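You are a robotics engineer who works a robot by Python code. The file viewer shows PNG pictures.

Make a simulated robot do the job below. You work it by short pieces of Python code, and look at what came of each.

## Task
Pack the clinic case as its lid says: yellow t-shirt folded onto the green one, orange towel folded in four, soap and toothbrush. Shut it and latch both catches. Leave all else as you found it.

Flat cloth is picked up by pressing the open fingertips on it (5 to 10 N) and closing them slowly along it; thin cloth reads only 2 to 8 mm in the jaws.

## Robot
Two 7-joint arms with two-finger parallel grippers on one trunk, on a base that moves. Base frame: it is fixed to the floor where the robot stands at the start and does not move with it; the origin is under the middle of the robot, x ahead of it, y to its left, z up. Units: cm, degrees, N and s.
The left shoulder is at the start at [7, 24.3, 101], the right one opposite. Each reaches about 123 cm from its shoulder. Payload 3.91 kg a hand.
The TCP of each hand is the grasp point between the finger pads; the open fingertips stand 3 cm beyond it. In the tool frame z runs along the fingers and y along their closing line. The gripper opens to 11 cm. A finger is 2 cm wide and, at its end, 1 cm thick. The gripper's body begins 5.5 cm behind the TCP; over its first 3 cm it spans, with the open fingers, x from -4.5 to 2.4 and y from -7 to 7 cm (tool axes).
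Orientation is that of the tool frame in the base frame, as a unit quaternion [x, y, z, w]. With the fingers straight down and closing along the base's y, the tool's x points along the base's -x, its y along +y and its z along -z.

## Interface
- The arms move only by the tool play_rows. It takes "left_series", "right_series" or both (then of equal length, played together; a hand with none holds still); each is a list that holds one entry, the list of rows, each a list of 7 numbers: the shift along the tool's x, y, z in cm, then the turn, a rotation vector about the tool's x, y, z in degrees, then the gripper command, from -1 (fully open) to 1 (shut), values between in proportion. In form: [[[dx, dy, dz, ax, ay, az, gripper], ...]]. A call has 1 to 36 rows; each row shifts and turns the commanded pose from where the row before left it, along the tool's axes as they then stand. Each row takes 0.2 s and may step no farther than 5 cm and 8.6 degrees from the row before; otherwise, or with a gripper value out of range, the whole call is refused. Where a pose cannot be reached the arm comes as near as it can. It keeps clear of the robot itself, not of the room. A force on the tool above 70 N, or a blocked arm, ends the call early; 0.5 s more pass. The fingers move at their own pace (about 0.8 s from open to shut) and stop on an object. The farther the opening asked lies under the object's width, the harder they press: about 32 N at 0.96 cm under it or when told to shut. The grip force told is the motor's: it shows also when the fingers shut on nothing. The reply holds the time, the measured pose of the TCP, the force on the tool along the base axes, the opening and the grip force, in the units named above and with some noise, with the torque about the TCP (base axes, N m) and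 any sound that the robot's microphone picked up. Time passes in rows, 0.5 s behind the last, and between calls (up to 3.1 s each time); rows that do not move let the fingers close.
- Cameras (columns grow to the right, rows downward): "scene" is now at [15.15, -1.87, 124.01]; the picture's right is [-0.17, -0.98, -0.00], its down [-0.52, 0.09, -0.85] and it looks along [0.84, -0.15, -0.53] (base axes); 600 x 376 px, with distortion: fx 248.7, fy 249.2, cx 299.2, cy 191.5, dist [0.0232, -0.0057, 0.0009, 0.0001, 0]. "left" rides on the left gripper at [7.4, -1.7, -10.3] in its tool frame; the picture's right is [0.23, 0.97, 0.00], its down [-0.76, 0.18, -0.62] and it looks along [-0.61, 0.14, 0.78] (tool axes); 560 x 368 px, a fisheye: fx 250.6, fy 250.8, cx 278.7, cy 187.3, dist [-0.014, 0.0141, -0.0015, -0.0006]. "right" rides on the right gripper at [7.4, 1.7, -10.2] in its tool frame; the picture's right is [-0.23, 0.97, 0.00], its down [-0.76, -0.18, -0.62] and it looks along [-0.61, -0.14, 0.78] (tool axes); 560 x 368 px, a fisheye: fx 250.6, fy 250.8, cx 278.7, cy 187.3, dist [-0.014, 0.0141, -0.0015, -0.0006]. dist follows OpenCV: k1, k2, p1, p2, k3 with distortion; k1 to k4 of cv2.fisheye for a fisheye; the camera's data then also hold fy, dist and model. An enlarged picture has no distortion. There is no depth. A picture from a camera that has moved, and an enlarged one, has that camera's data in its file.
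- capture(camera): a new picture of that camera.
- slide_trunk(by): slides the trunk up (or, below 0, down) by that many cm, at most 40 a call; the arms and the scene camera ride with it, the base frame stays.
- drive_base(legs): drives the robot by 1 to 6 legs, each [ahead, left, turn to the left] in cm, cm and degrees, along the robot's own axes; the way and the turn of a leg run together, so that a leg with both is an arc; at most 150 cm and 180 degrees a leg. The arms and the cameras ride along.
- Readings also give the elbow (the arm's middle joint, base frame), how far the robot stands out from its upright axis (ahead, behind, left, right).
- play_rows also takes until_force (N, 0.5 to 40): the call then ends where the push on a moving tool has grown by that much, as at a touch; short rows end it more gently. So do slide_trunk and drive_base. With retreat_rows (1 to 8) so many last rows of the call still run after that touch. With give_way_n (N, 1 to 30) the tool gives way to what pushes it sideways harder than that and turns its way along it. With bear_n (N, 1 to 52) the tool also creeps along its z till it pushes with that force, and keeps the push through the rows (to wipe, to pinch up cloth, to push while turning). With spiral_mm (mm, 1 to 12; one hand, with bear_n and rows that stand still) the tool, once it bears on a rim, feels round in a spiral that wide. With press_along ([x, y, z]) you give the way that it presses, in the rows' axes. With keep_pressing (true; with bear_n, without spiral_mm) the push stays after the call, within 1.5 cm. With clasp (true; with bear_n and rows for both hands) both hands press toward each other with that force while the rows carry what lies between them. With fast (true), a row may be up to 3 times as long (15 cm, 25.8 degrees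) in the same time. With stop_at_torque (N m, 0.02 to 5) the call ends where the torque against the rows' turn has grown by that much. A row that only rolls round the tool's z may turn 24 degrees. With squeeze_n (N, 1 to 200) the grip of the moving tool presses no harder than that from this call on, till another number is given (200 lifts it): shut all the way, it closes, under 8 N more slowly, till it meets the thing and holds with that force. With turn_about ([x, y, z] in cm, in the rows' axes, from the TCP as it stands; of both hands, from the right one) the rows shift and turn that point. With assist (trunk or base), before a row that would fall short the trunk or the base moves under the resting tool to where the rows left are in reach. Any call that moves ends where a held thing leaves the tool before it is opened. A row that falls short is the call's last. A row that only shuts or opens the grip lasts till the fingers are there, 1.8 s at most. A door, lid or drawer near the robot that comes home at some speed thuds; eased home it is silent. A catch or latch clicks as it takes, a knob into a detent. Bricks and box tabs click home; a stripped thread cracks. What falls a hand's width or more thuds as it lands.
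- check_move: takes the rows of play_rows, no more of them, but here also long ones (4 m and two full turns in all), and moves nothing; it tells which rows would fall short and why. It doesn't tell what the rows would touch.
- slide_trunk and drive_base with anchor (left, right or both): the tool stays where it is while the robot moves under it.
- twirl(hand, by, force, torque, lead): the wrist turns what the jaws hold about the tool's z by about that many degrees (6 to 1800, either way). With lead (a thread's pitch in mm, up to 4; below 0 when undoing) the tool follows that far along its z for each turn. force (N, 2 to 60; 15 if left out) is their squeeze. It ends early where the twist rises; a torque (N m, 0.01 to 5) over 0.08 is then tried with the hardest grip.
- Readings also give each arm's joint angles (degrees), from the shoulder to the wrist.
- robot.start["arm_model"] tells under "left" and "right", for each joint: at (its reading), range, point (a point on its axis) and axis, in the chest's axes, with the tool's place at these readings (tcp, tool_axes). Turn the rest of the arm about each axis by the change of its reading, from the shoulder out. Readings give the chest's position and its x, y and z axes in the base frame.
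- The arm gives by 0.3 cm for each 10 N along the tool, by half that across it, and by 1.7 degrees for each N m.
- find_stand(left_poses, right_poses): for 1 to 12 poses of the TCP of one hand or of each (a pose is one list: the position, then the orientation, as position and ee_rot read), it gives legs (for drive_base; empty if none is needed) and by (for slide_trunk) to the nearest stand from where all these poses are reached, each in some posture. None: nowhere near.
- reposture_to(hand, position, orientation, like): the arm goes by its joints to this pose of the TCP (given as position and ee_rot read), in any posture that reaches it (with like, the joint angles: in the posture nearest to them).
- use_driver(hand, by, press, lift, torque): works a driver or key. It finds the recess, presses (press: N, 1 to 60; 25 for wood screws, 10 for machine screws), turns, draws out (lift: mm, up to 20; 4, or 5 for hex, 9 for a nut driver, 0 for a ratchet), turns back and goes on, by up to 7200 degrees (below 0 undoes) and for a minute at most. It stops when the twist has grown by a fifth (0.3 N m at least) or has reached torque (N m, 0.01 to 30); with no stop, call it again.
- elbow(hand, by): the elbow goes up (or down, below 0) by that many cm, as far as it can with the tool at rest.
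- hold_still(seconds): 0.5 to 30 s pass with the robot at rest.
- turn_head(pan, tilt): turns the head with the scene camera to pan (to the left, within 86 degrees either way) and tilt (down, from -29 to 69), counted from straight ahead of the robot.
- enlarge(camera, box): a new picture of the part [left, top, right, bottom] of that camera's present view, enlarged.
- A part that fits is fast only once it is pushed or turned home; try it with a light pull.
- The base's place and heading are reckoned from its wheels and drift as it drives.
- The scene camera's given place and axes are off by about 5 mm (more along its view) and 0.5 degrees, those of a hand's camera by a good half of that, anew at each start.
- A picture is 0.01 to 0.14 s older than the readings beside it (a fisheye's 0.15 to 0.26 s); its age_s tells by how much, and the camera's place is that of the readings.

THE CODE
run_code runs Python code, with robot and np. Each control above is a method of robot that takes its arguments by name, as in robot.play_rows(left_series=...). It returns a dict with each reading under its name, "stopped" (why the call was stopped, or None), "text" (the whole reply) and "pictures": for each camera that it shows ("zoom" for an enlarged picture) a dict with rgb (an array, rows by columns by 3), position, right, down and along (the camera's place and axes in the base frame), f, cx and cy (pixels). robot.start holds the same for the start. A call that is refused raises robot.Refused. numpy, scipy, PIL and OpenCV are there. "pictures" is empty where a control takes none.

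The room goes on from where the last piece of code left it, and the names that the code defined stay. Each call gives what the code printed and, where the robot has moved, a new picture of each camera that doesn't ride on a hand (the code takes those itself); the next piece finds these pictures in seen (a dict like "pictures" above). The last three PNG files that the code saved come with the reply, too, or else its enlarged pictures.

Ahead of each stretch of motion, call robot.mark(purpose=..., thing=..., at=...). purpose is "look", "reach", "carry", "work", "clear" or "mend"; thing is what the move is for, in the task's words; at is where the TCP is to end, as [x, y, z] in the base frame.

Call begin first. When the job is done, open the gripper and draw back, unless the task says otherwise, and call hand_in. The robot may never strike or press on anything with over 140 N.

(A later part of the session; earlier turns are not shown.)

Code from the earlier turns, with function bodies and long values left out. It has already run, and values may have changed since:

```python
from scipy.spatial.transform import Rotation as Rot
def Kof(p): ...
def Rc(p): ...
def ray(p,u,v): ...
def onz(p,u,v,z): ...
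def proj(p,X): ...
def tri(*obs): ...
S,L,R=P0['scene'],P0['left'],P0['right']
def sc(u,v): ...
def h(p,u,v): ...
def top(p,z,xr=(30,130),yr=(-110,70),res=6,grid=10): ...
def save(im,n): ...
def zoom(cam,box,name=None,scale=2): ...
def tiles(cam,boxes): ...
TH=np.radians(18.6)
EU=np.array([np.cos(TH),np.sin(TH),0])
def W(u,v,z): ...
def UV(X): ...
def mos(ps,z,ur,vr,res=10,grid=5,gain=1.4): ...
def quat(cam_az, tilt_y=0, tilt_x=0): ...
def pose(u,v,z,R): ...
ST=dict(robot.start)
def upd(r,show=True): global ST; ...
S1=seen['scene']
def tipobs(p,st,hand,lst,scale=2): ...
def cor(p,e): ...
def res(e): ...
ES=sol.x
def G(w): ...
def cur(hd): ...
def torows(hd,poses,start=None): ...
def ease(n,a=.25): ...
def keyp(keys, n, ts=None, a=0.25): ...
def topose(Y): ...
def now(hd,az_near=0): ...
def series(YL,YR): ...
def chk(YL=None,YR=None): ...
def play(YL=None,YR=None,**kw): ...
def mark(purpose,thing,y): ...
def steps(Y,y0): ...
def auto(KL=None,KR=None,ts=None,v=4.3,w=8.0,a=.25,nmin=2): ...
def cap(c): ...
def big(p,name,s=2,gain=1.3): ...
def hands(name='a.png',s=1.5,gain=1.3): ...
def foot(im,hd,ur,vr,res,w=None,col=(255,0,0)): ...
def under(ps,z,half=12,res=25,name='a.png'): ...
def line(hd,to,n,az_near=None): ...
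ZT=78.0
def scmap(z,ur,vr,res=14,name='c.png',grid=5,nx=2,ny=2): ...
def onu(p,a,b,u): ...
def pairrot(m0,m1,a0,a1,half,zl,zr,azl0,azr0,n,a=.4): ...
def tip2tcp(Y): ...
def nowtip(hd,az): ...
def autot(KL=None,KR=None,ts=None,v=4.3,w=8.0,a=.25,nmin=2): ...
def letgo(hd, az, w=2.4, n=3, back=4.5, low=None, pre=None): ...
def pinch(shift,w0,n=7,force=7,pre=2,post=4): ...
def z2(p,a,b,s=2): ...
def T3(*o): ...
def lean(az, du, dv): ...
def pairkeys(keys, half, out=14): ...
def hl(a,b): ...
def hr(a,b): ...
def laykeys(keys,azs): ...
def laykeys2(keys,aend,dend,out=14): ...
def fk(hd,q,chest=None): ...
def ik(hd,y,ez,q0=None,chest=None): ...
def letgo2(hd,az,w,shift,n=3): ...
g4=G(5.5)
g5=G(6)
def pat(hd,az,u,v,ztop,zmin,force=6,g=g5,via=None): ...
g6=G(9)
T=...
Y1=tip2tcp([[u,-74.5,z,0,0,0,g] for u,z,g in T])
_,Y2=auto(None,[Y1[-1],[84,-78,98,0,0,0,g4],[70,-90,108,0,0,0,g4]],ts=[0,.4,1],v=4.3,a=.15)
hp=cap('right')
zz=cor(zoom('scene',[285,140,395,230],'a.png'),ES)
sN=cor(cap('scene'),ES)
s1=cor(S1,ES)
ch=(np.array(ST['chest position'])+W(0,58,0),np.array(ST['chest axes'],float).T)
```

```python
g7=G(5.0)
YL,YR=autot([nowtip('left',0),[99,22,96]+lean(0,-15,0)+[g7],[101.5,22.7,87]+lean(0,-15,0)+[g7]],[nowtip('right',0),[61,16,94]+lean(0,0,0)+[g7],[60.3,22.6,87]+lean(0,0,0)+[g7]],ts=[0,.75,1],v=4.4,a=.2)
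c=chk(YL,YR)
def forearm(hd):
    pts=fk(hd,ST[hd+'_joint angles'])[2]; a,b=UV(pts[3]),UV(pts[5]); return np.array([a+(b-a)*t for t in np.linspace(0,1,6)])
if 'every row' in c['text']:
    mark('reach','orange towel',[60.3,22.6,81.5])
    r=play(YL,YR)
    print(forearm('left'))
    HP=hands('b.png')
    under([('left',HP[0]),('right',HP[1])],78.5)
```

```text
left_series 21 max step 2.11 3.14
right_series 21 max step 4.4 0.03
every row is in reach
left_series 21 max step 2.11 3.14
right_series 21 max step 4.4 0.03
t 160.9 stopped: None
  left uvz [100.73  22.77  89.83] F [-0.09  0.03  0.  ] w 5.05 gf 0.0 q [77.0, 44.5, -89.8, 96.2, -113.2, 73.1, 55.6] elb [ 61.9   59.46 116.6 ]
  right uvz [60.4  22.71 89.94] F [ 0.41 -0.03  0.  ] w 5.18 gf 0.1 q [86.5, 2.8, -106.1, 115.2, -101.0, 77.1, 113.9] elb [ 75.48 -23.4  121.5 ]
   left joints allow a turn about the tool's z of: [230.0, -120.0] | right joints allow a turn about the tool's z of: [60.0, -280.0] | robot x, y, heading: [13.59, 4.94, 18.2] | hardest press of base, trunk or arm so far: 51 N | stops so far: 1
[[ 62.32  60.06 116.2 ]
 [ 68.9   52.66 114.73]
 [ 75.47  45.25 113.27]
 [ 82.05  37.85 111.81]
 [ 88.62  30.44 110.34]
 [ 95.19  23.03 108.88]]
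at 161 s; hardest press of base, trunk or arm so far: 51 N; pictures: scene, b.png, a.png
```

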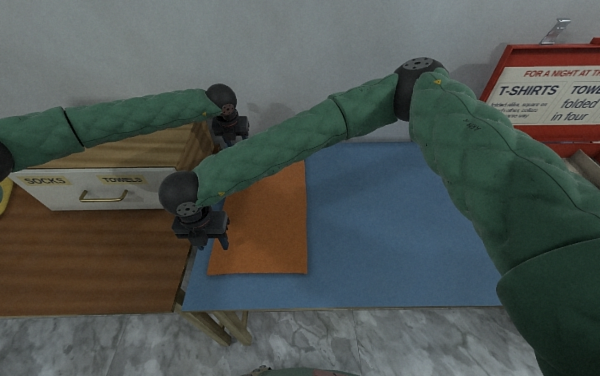

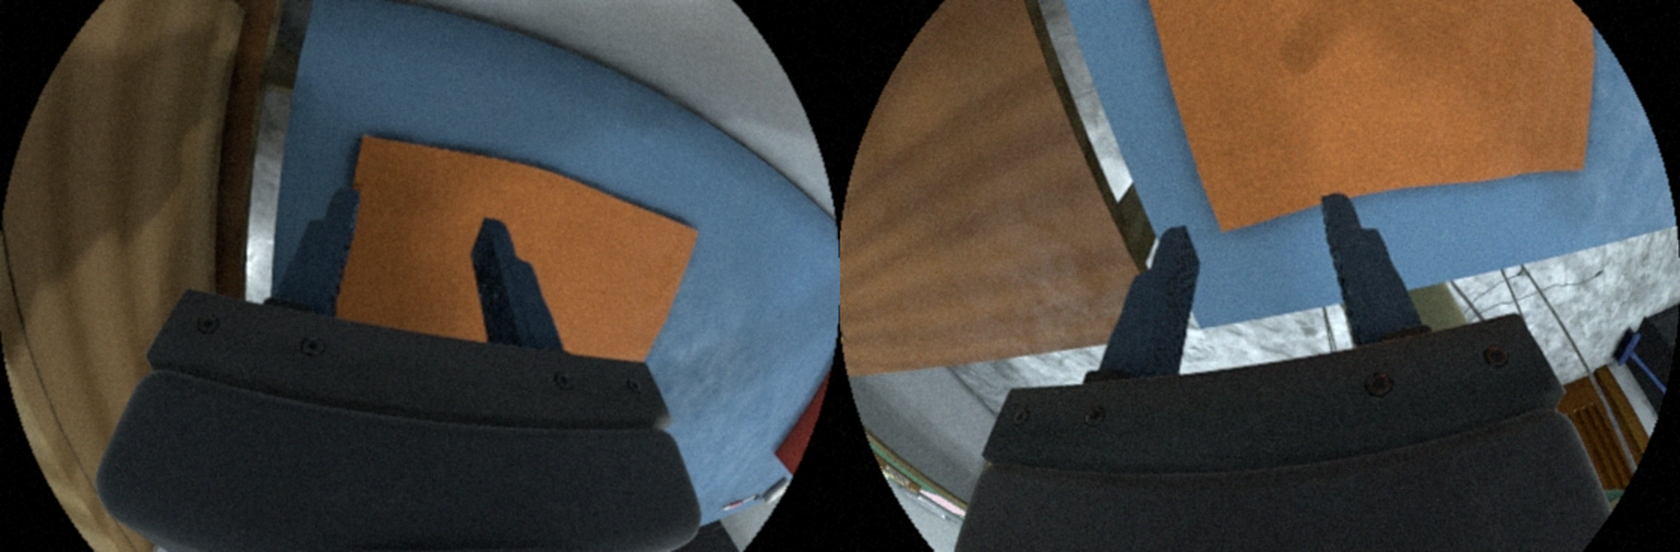

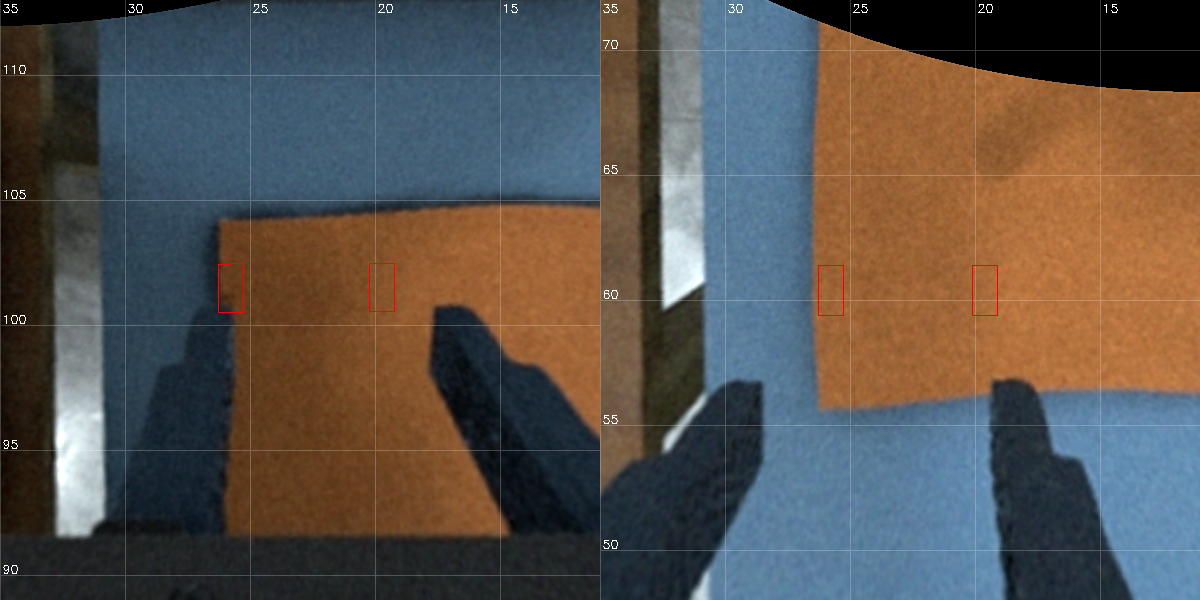

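```python
YL,YR=autot([nowtip('left',0),[101.3,22.6,79.1]+lean(0,-15,0)+[g7]],[nowtip('right',0),[59.9,22.6,78.9,0,0,0,g7]],v=1.8,a=.4)
r=play(YL,YR)
print(forearm('left'))
if forearm('left')[3][2]>103:
    mark('work','orange towel',[59.9,20.2,81.4])
    r=pinch({'left':(0,-2.3),'right':(0,-2.3)},5.0,n=8,force=7,pre=3)
    print(np.array(nowtip('left',0)),np.array(nowtip('right',0)))
HP=hands('b.png')
```

```text
left_series 7 max step 1.69 0.07
right_series 7 max step 1.74 0.04
t 162.6 stopped: None
  left uvz [100.62  22.62  82.06] F [-0.03 -0.09 -0.1 ] w 5.05 gf 0.1 q [73.0, 42.9, -92.2, 92.9, -116.6, 67.9, 56.2] elb [ 62.02  58.26 113.4 ]
  right uvz [59.83 22.56 81.88] F [-0.13 -0.06 -0.1 ] w 5.18 gf 0.0 q [81.7, 1.9, -111.4, 112.1, -107.2, 73.7, 114.1] elb [ 74.88 -22.67 116.7 ]
   left joints allow a turn about the tool's z of: [230.0, -150.0] | right joints allow a turn about the tool's z of: [80.0, -290.0] | robot x, y, heading: [13.59, 4.94, 18.2] | hardest press of base, trunk or arm so far: 51 N | stops so far: 1
[[ 62.44  58.89 112.96]
 [ 68.97  51.69 110.58]
 [ 75.5   44.48 108.2 ]
 [ 82.03  37.28 105.81]
 [ 88.57  30.08 103.43]
 [ 95.1   22.88 101.05]]
t 165.8 stopped: None
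  left uvz [100.83  20.3   81.54] F [-1.26  2.22  7.9 ] w 0.68 gf 11.0 q [72.6, 40.7, -92.1, 92.0, -117.5, 68.3, 57.2] elb [ 63.09  56.74 112.7 ]
  right uvz [59.87 20.37 81.35] F [0.92 1.8  6.4 ] w 0.84 gf 25.0 q [81.5, 4.2, -112.1, 113.9, -108.5, 73.1, 114.0] elb [ 74.78 -24.85 116.4 ]
   left joints allow a turn about the tool's z of: [230.0, -150.0] | right joints allow a turn about the tool's z of: [80.0, -290.0] | robot x, y, heading: [13.59, 4.94, 18.2] | hardest press of base, trunk or arm so far: 51 N | stops so far: 1
[101.61  20.3   78.64  -0.13  15.14  -0.02   1.  ] [59.88 20.38 78.35  0.04  0.15  0.21  1.  ]
at 166 s; hardest press of base, trunk or arm so far: 51 N; pictures: scene, b.png
```

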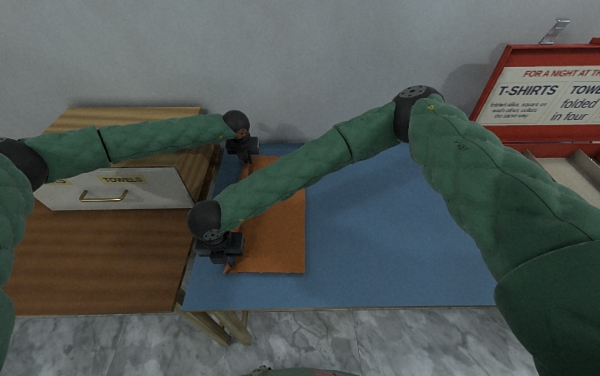

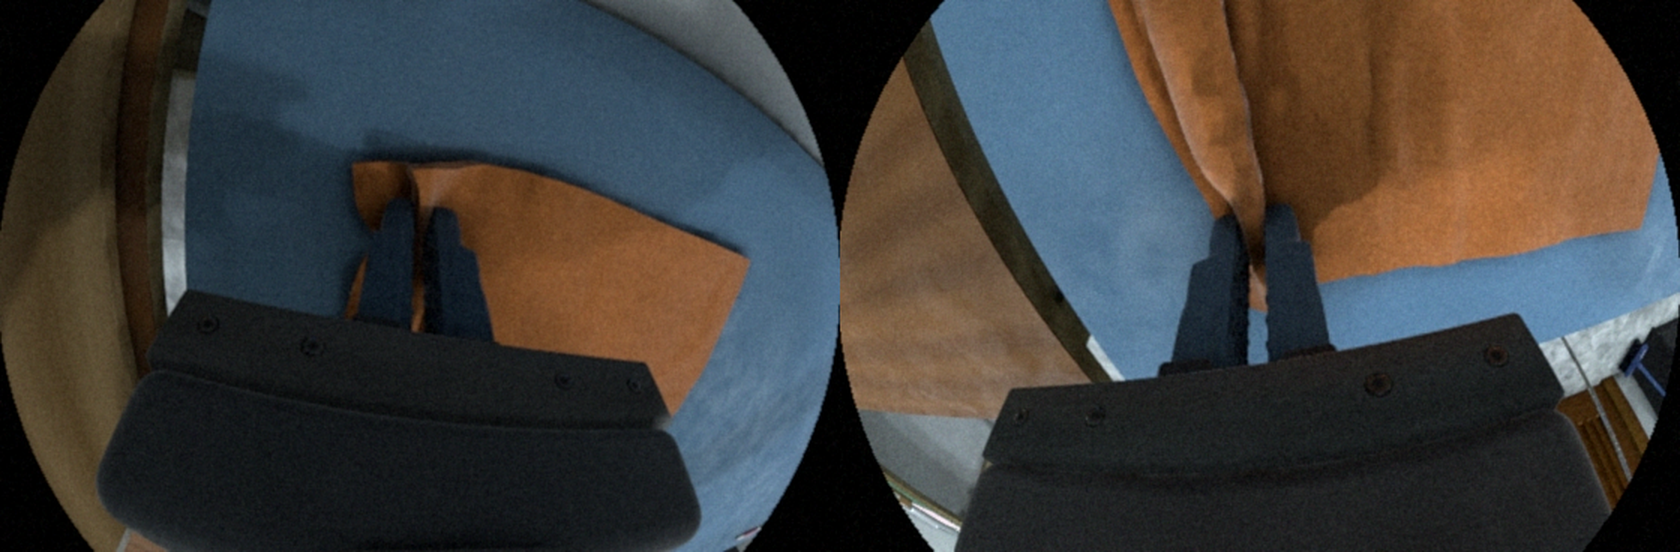

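```python
def eul(R,az_near=0):
    a,b,c=((Rot.from_euler('z',-TH)*R)*Rot.from_euler('x',180,degrees=True)).as_euler('ZYX',degrees=True)
    return [az_near+(a-az_near+180)%360-180,-b,c]
def rollu(e,phi): return eul(Rot.from_rotvec(EU*np.radians(phi))*quat(*e),e[0])   # phi>0 leans the body toward -v
print(UV(quat(*rollu([0,0,0],45)).apply([0,0,1])))
arc=[(19.8,3.2,8),(17.2,6,18),(12.5,7.2,28),(8,5.8,38),(5.3,3.4,44),(4.8,2.2,45)]
KL=[nowtip('left',0)]+[[101.5,v,ZT+hh+.2]+rollu([0,15,0],t)+[1] for v,hh,t in arc]
KR=[nowtip('right',0)]+[[59.9,v,ZT+hh]+rollu([0,0,0],t)+[1] for v,hh,t in arc]
YL,YR=autot(KL,KR,ts=[0,.16,.34,.53,.72,.9,1],v=2.2)
c=chk(YL,YR)
if 'every row' in c['text']:
    mark('work','orange towel',YR[-1])
    r=play(YL,YR)
    HP=hands('b.png')
    _=scmap(79,(45,118),(-15,35),res=14,name='a.png')
```

```text
[ 0.    0.71 -0.71]
left_series 17 max step 2.17 4.21
right_series 17 max step 2.17 4.22
every row is in reach
left_series 17 max step 2.17 4.21
right_series 17 max step 2.17 4.22
t 170.4 stopped: None
  left uvz [100.75   2.81  82.07] F [ 0.73 -0.35  0.1 ] w 0.43 gf 32.4 q [78.9, 11.6, -107.1, 76.5, -127.9, 104.7, 63.8] elb [ 74.15  31.6  114.4 ]
  right uvz [59.83  2.67 82.1 ] F [ 1.01  0.19 -1.3 ] w 0.76 gf 22.1 q [69.2, 43.1, -109.4, 131.5, -131.9, 32.2, 99.7] elb [ 60.01 -58.71 109.8 ]
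   left joints allow a turn about the tool's z of: [240.0, -120.0] | right joints allow a turn about the tool's z of: [140.0, -310.0] | robot x, y, heading: [13.59, 4.94, 18.2] | hardest press of base, trunk or arm so far: 51 N | stops so far: 1
at 170 s; hardest press of base, trunk or arm so far: 51 N; pictures: scene, b.png, a.png
```

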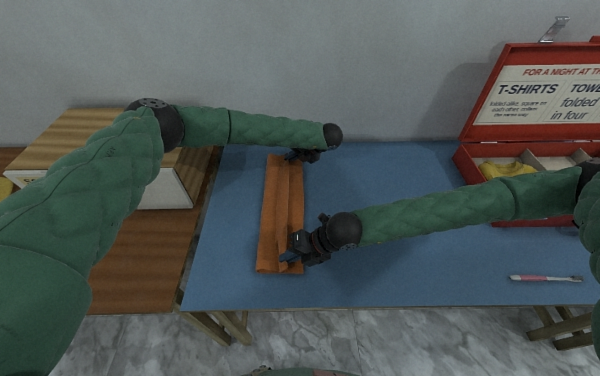

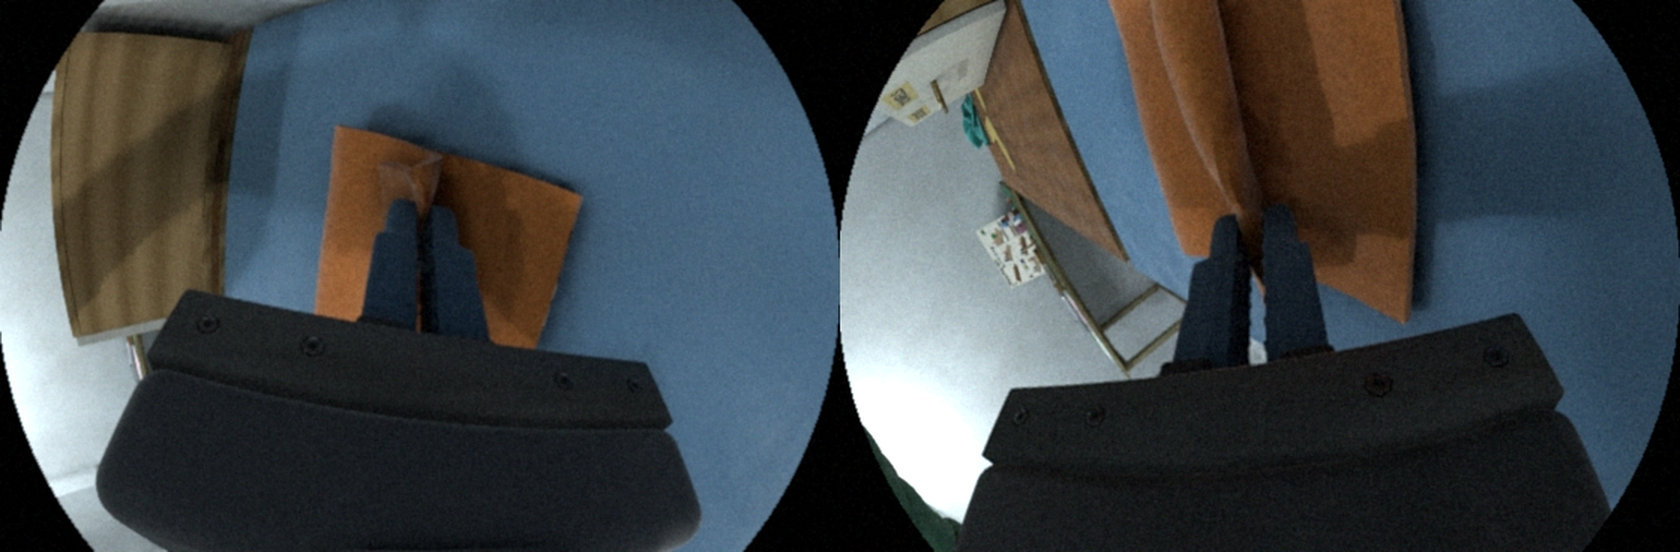

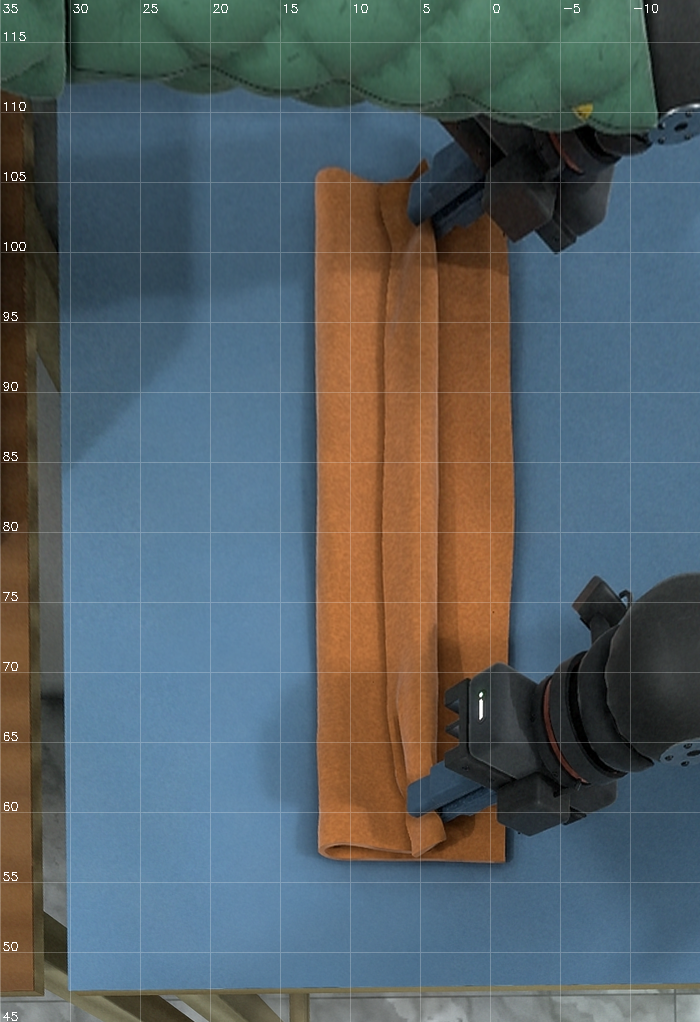

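```python
OL,_=letgo('left',0,w=2.2); OR,_=letgo('right',0,w=2.2)
g8=G(6.0)
def brush(y,dv,dz,n): return np.array([y+np.r_[0,dv*k/n,dz*(k/n)**2,0,0,0,0] for k in range(1,n+1)])
BL=brush(OL[-1],-7.5,.8,6); BR=brush(OR[-1],-7.5,.8,6)
UL,UR=auto([BL[-1],[98,-6,92]+rollu([0,13,0],32)+[g7],[90,22,111,0,8,0,g7]],[BR[-1],[63,-7,90]+rollu([15,0,0],32)+[g8],[79,3,96,80,0,0,g8]],ts=[0,.33,1],v=4.4,w=8.3,a=.2)
YL=np.vstack([OL,BL,UL]);YR=np.vstack([OR,BR,UR])
c=chk(YL,YR)
if 'every row' in c['text']:
    mark('clear','orange towel',YR[-1])
    r=play(YL,YR)
    HP=hands('b.png')
    _=scmap(79,(45,118),(-15,35),res=14,name='a.png')
```

```text
left_series 30 max step 4.15 3.07
right_series 30 max step 2.26 7.78
every row is in reach
left_series 30 max step 4.15 3.07
right_series 30 max step 2.26 7.78
t 177.7 stopped: None
  left uvz [ 89.89  21.98 111.03] F [-0.06  0.13 -0.1 ] w 4.83 gf 0.1 q [88.9, 50.6, -83.3, 111.9, -96.3, 91.4, 61.2] elb [ 58.91  63.74 125.7 ]
  right uvz [78.98  3.   95.98] F [ 0.06 -0.13  0.  ] w 6.02 gf 0.0 q [105.5, 22.1, -119.3, 113.4, -85.6, 63.0, 6.5] elb [ 71.35 -41.63 137.9 ]
   left joints allow a turn about the tool's z of: [230.0, -110.0] | right joints allow a turn about the tool's z of: [180.0, -170.0] | robot x, y, heading: [13.59, 4.94, 18.2] | hardest press of base, trunk or arm so far: 51 N | stops so far: 1
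at 178 s; hardest press of base, trunk or arm so far: 51 N; pictures: scene, b.png, a.png
```

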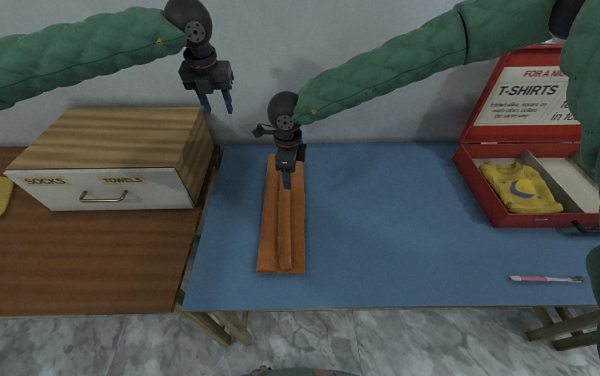

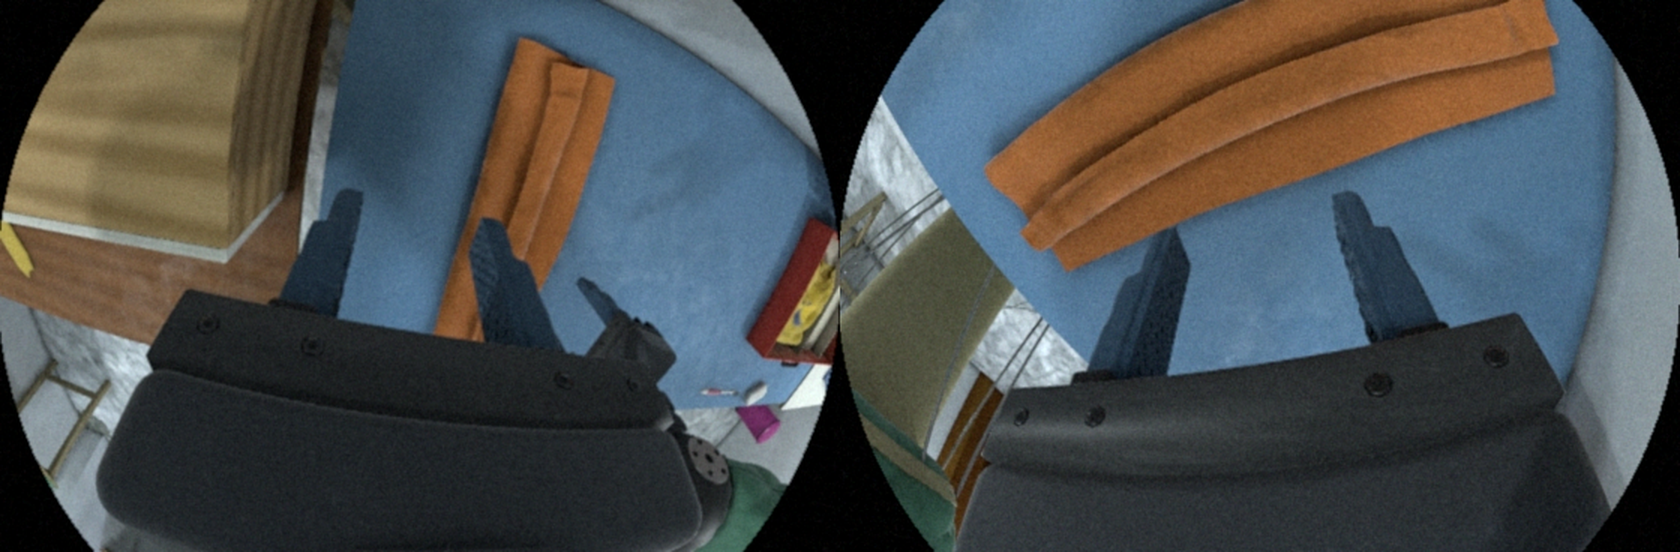

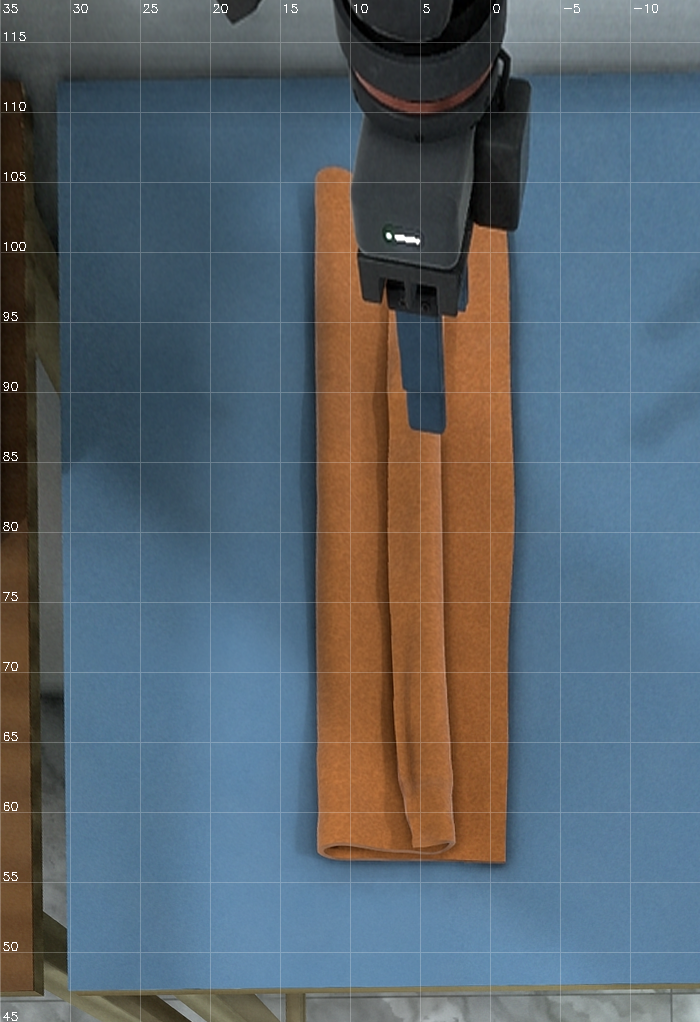

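```python
zs=cor(zoom('scene',[245,240,315,284],'a.png'),ES)
zr=zoom('right',[85,85,205,195],'b.png')
zl=zoom('left',[320,10,430,110],'c.png')
```

```text
at 178 s; hardest press of base, trunk or arm so far: 51 N; pictures: a.png, b.png, c.png
```

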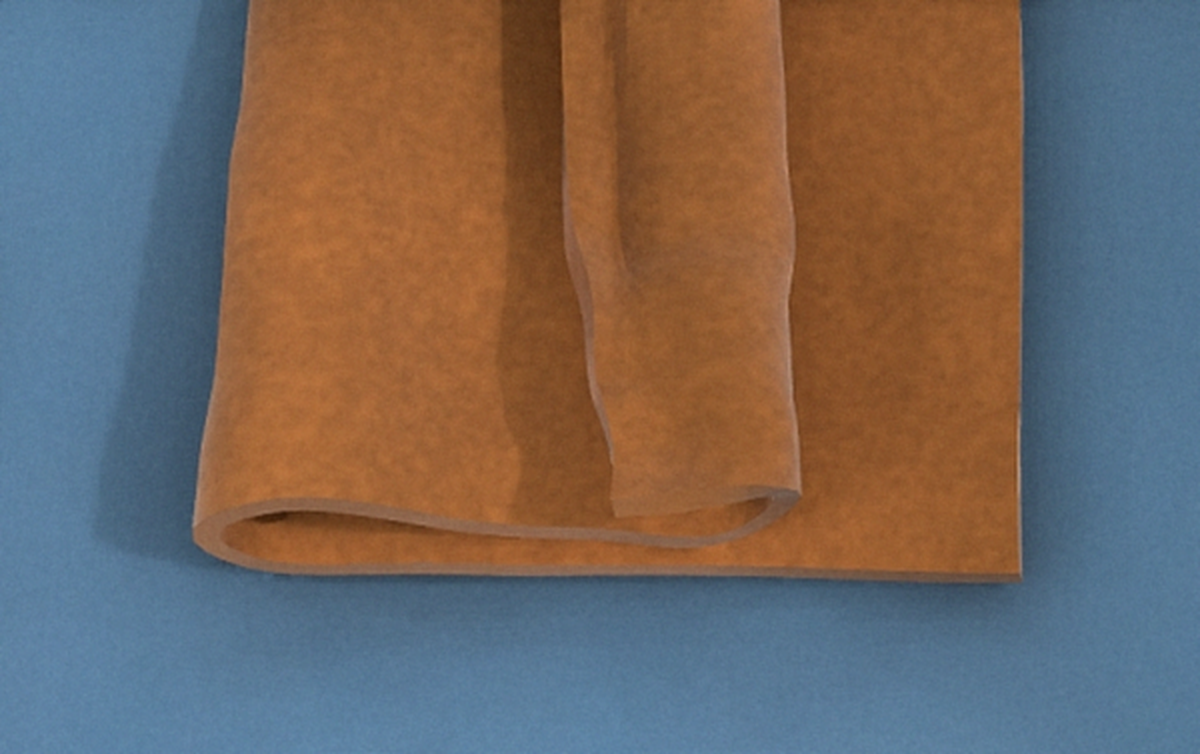

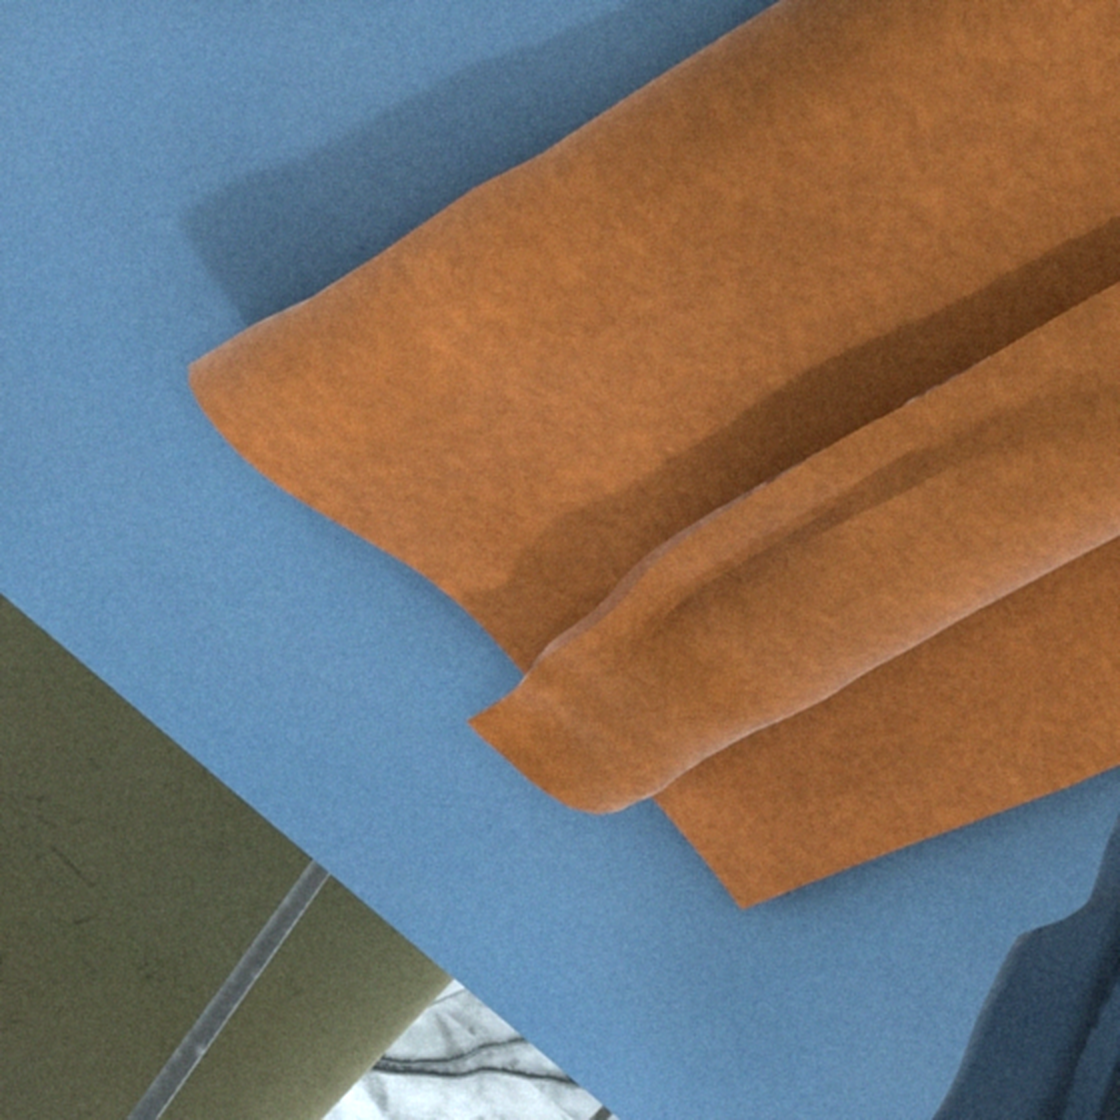

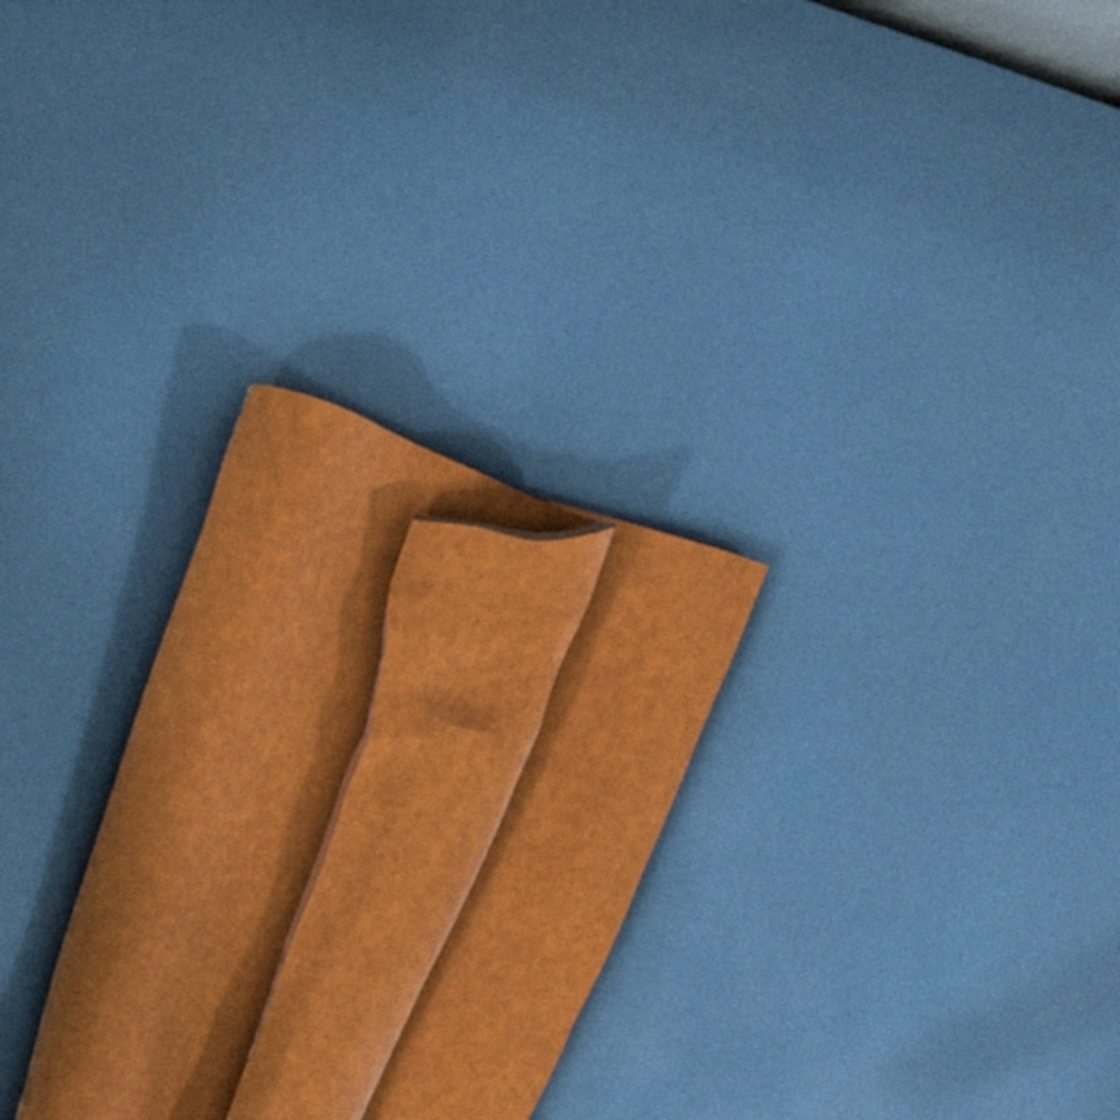

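```python
print('lip corner',T3(z2(zs,612,516),z2(zr,469,720)))
print('ridge end',T3(z2(zs,798,493),z2(zr,610,813)))
print('bottom corner',T3(z2(zs,1021,573),z2(zr,744,908)))
print('fold nose',T3(z2(zs,194,528),z2(zr,188,370)))
for n,(a,b) in dict(loop_top=(320,500),mid=(500,524),low=(680,538),bottom=(680,570)).items(): print(n,onu(*z2(zs,a,b),56.7))
print('lip edge at grip',T3(z2(zs,566,235),z2(zr,660,548)))
```

```text
lip corner (array([56.6 ,  5.18, 81.25]), [0.2, 0.2])
ridge end (array([57.12,  2.32, 80.88]), [0.16, 0.16])
bottom corner (array([56.45, -1.28, 79.33]), [0.21, 0.21])
fold nose (array([56.81, 11.94, 80.3 ]), [0.16, 0.16])
loop_top [56.7   9.94 81.62]
mid [56.7   7.19 80.64]
low [56.7   4.37 80.04]
bottom [56.7   4.43 78.74]
lip edge at grip (array([61.87,  6.26, 80.25]), [0.17, 0.17])
at 178 s; hardest press of base, trunk or arm so far: 51 N; pictures: none, as the robot has not moved
```

```python
sw=[(9.6,84),(9.5,80.4),(8.3,79.7),(5,79.4),(1.5,79.25),(-1.5,79.2),(-3.5,80.5)]
AL,AR=autot([nowtip('left',0),[93,11,92]+lean(-70,0,8)+[-1],[93,9.6,84]+lean(-90,0,12)+[-1]],[nowtip('right',80),[70.5,8.5,88]+lean(88,0,8)+[-1],[69,9.6,84]+lean(90,0,12)+[-1]],ts=[0,.72,1],v=4,w=8.3,a=.2)
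dd=np.r_[0,np.cumsum(np.linalg.norm(np.diff(np.array(sw),axis=0),axis=1))]
BL,BR=autot([[93,v,z]+lean(-90,0,12)+[-1] for v,z in sw],[[69,v,z]+lean(90,0,12)+[-1] for v,z in sw],ts=dd/dd[-1],v=1.1,a=.08)
YL=np.vstack([AL,BL]); YR=np.vstack([AR,BR])
print(len(AL),len(BL))
c=chk(YL[::2],YR[::2])
if 'every row' in c['text']:
    mark('mend','orange towel',BR[-1])
    r=play(AL,AR)
    r=play(BL,BR)
    HP=hands('b.png')
    _=scmap(79,(45,118),(-15,35),res=14,name='a.png')
```

```text
16 19
left_series 18 max step 4.25 15.96
right_series 18 max step 2.64 2.43
every row is in reach
left_series 16 max step 2.18 8.14
right_series 16 max step 1.35 1.22
t 181.4 stopped: None
  left uvz [92.89 10.32 86.86] F [-0.47  0.16 -0.3 ] w 10.99 gf 0.0 q [73.7, 38.9, -88.9, 98.5, -98.4, 72.4, -30.7] elb [ 64.39  55.25 113.4 ]
  right uvz [68.97 10.18 86.95] F [-0.03 -0.09  0.5 ] w 10.99 gf 0.1 q [101.2, 6.1, -123.7, 113.9, -90.2, 67.5, 13.9] elb [ 74.93 -26.91 134.3 ]
   left joints allow a turn about the tool's z of: [140.0, -200.0] | right joints allow a turn about the tool's z of: [160.0, -180.0] | robot x, y, heading: [13.59, 4.94, 18.2] | hardest press of base, trunk or arm so far: 51 N | stops so far: 1
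left_series 19 max step 1.09 0.14
right_series 19 max step 1.09 0.39
t 186.0 stopped: None
  left uvz [93.02 -2.86 83.38] F [-0.22  0.29 -0.3 ] w 10.99 gf 0.2 q [72.7, 26.5, -90.9, 92.1, -101.6, 71.0, -24.1] elb [ 69.48  44.99 110.8 ]
  right uvz [68.97 -2.92 83.45] F [-0.03 -0.09  0.2 ] w 10.99 gf 0.1 q [99.5, 19.0, -129.0, 121.1, -99.3, 66.5, 11.2] elb [ 73.13 -39.17 132.1 ]
   left joints allow a turn about the tool's z of: [140.0, -200.0] | right joints allow a turn about the tool's z of: [170.0, -180.0] | robot x, y, heading: [13.59, 4.94, 18.2] | hardest press of base, trunk or arm so far: 51 N | stops so far: 1
at 186 s; hardest press of base, trunk or arm so far: 51 N; pictures: scene, b.png, a.png
```

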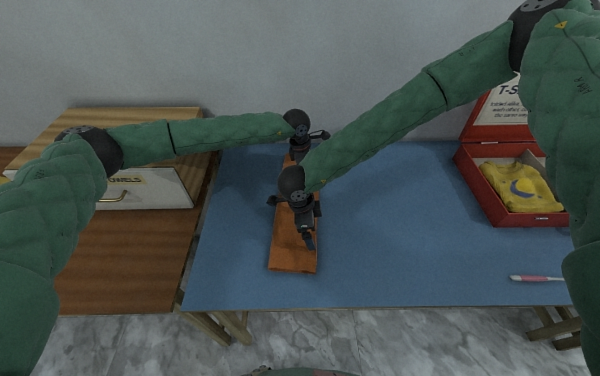

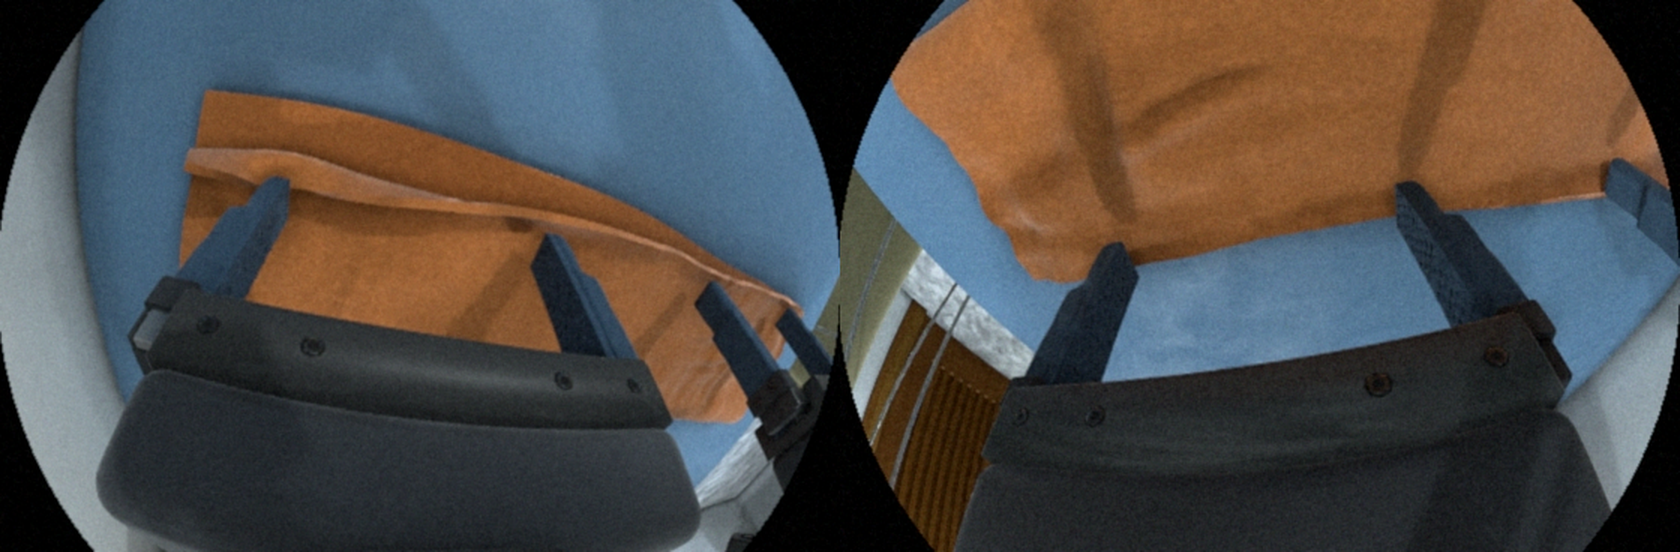

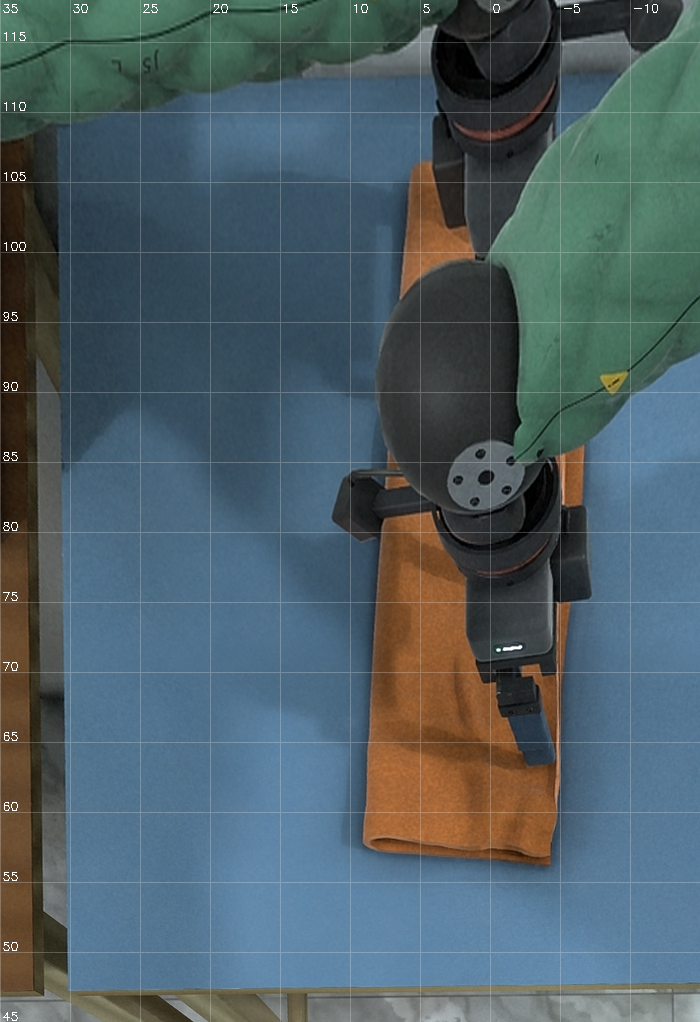

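```python
zl=zoom('left',[105,50,330,210],'a.png')
zl2=zoom('left',[340,120,540,290],'b.png')
save(np.hstack([mos(HP[0],78.6,(52,110),(-15,15),res=16),mos(HP[1],80,(52,110),(-15,15),res=16)]),'c.png')
```

```text
at 186 s; hardest press of base, trunk or arm so far: 51 N; pictures: a.png, b.png, c.png
```

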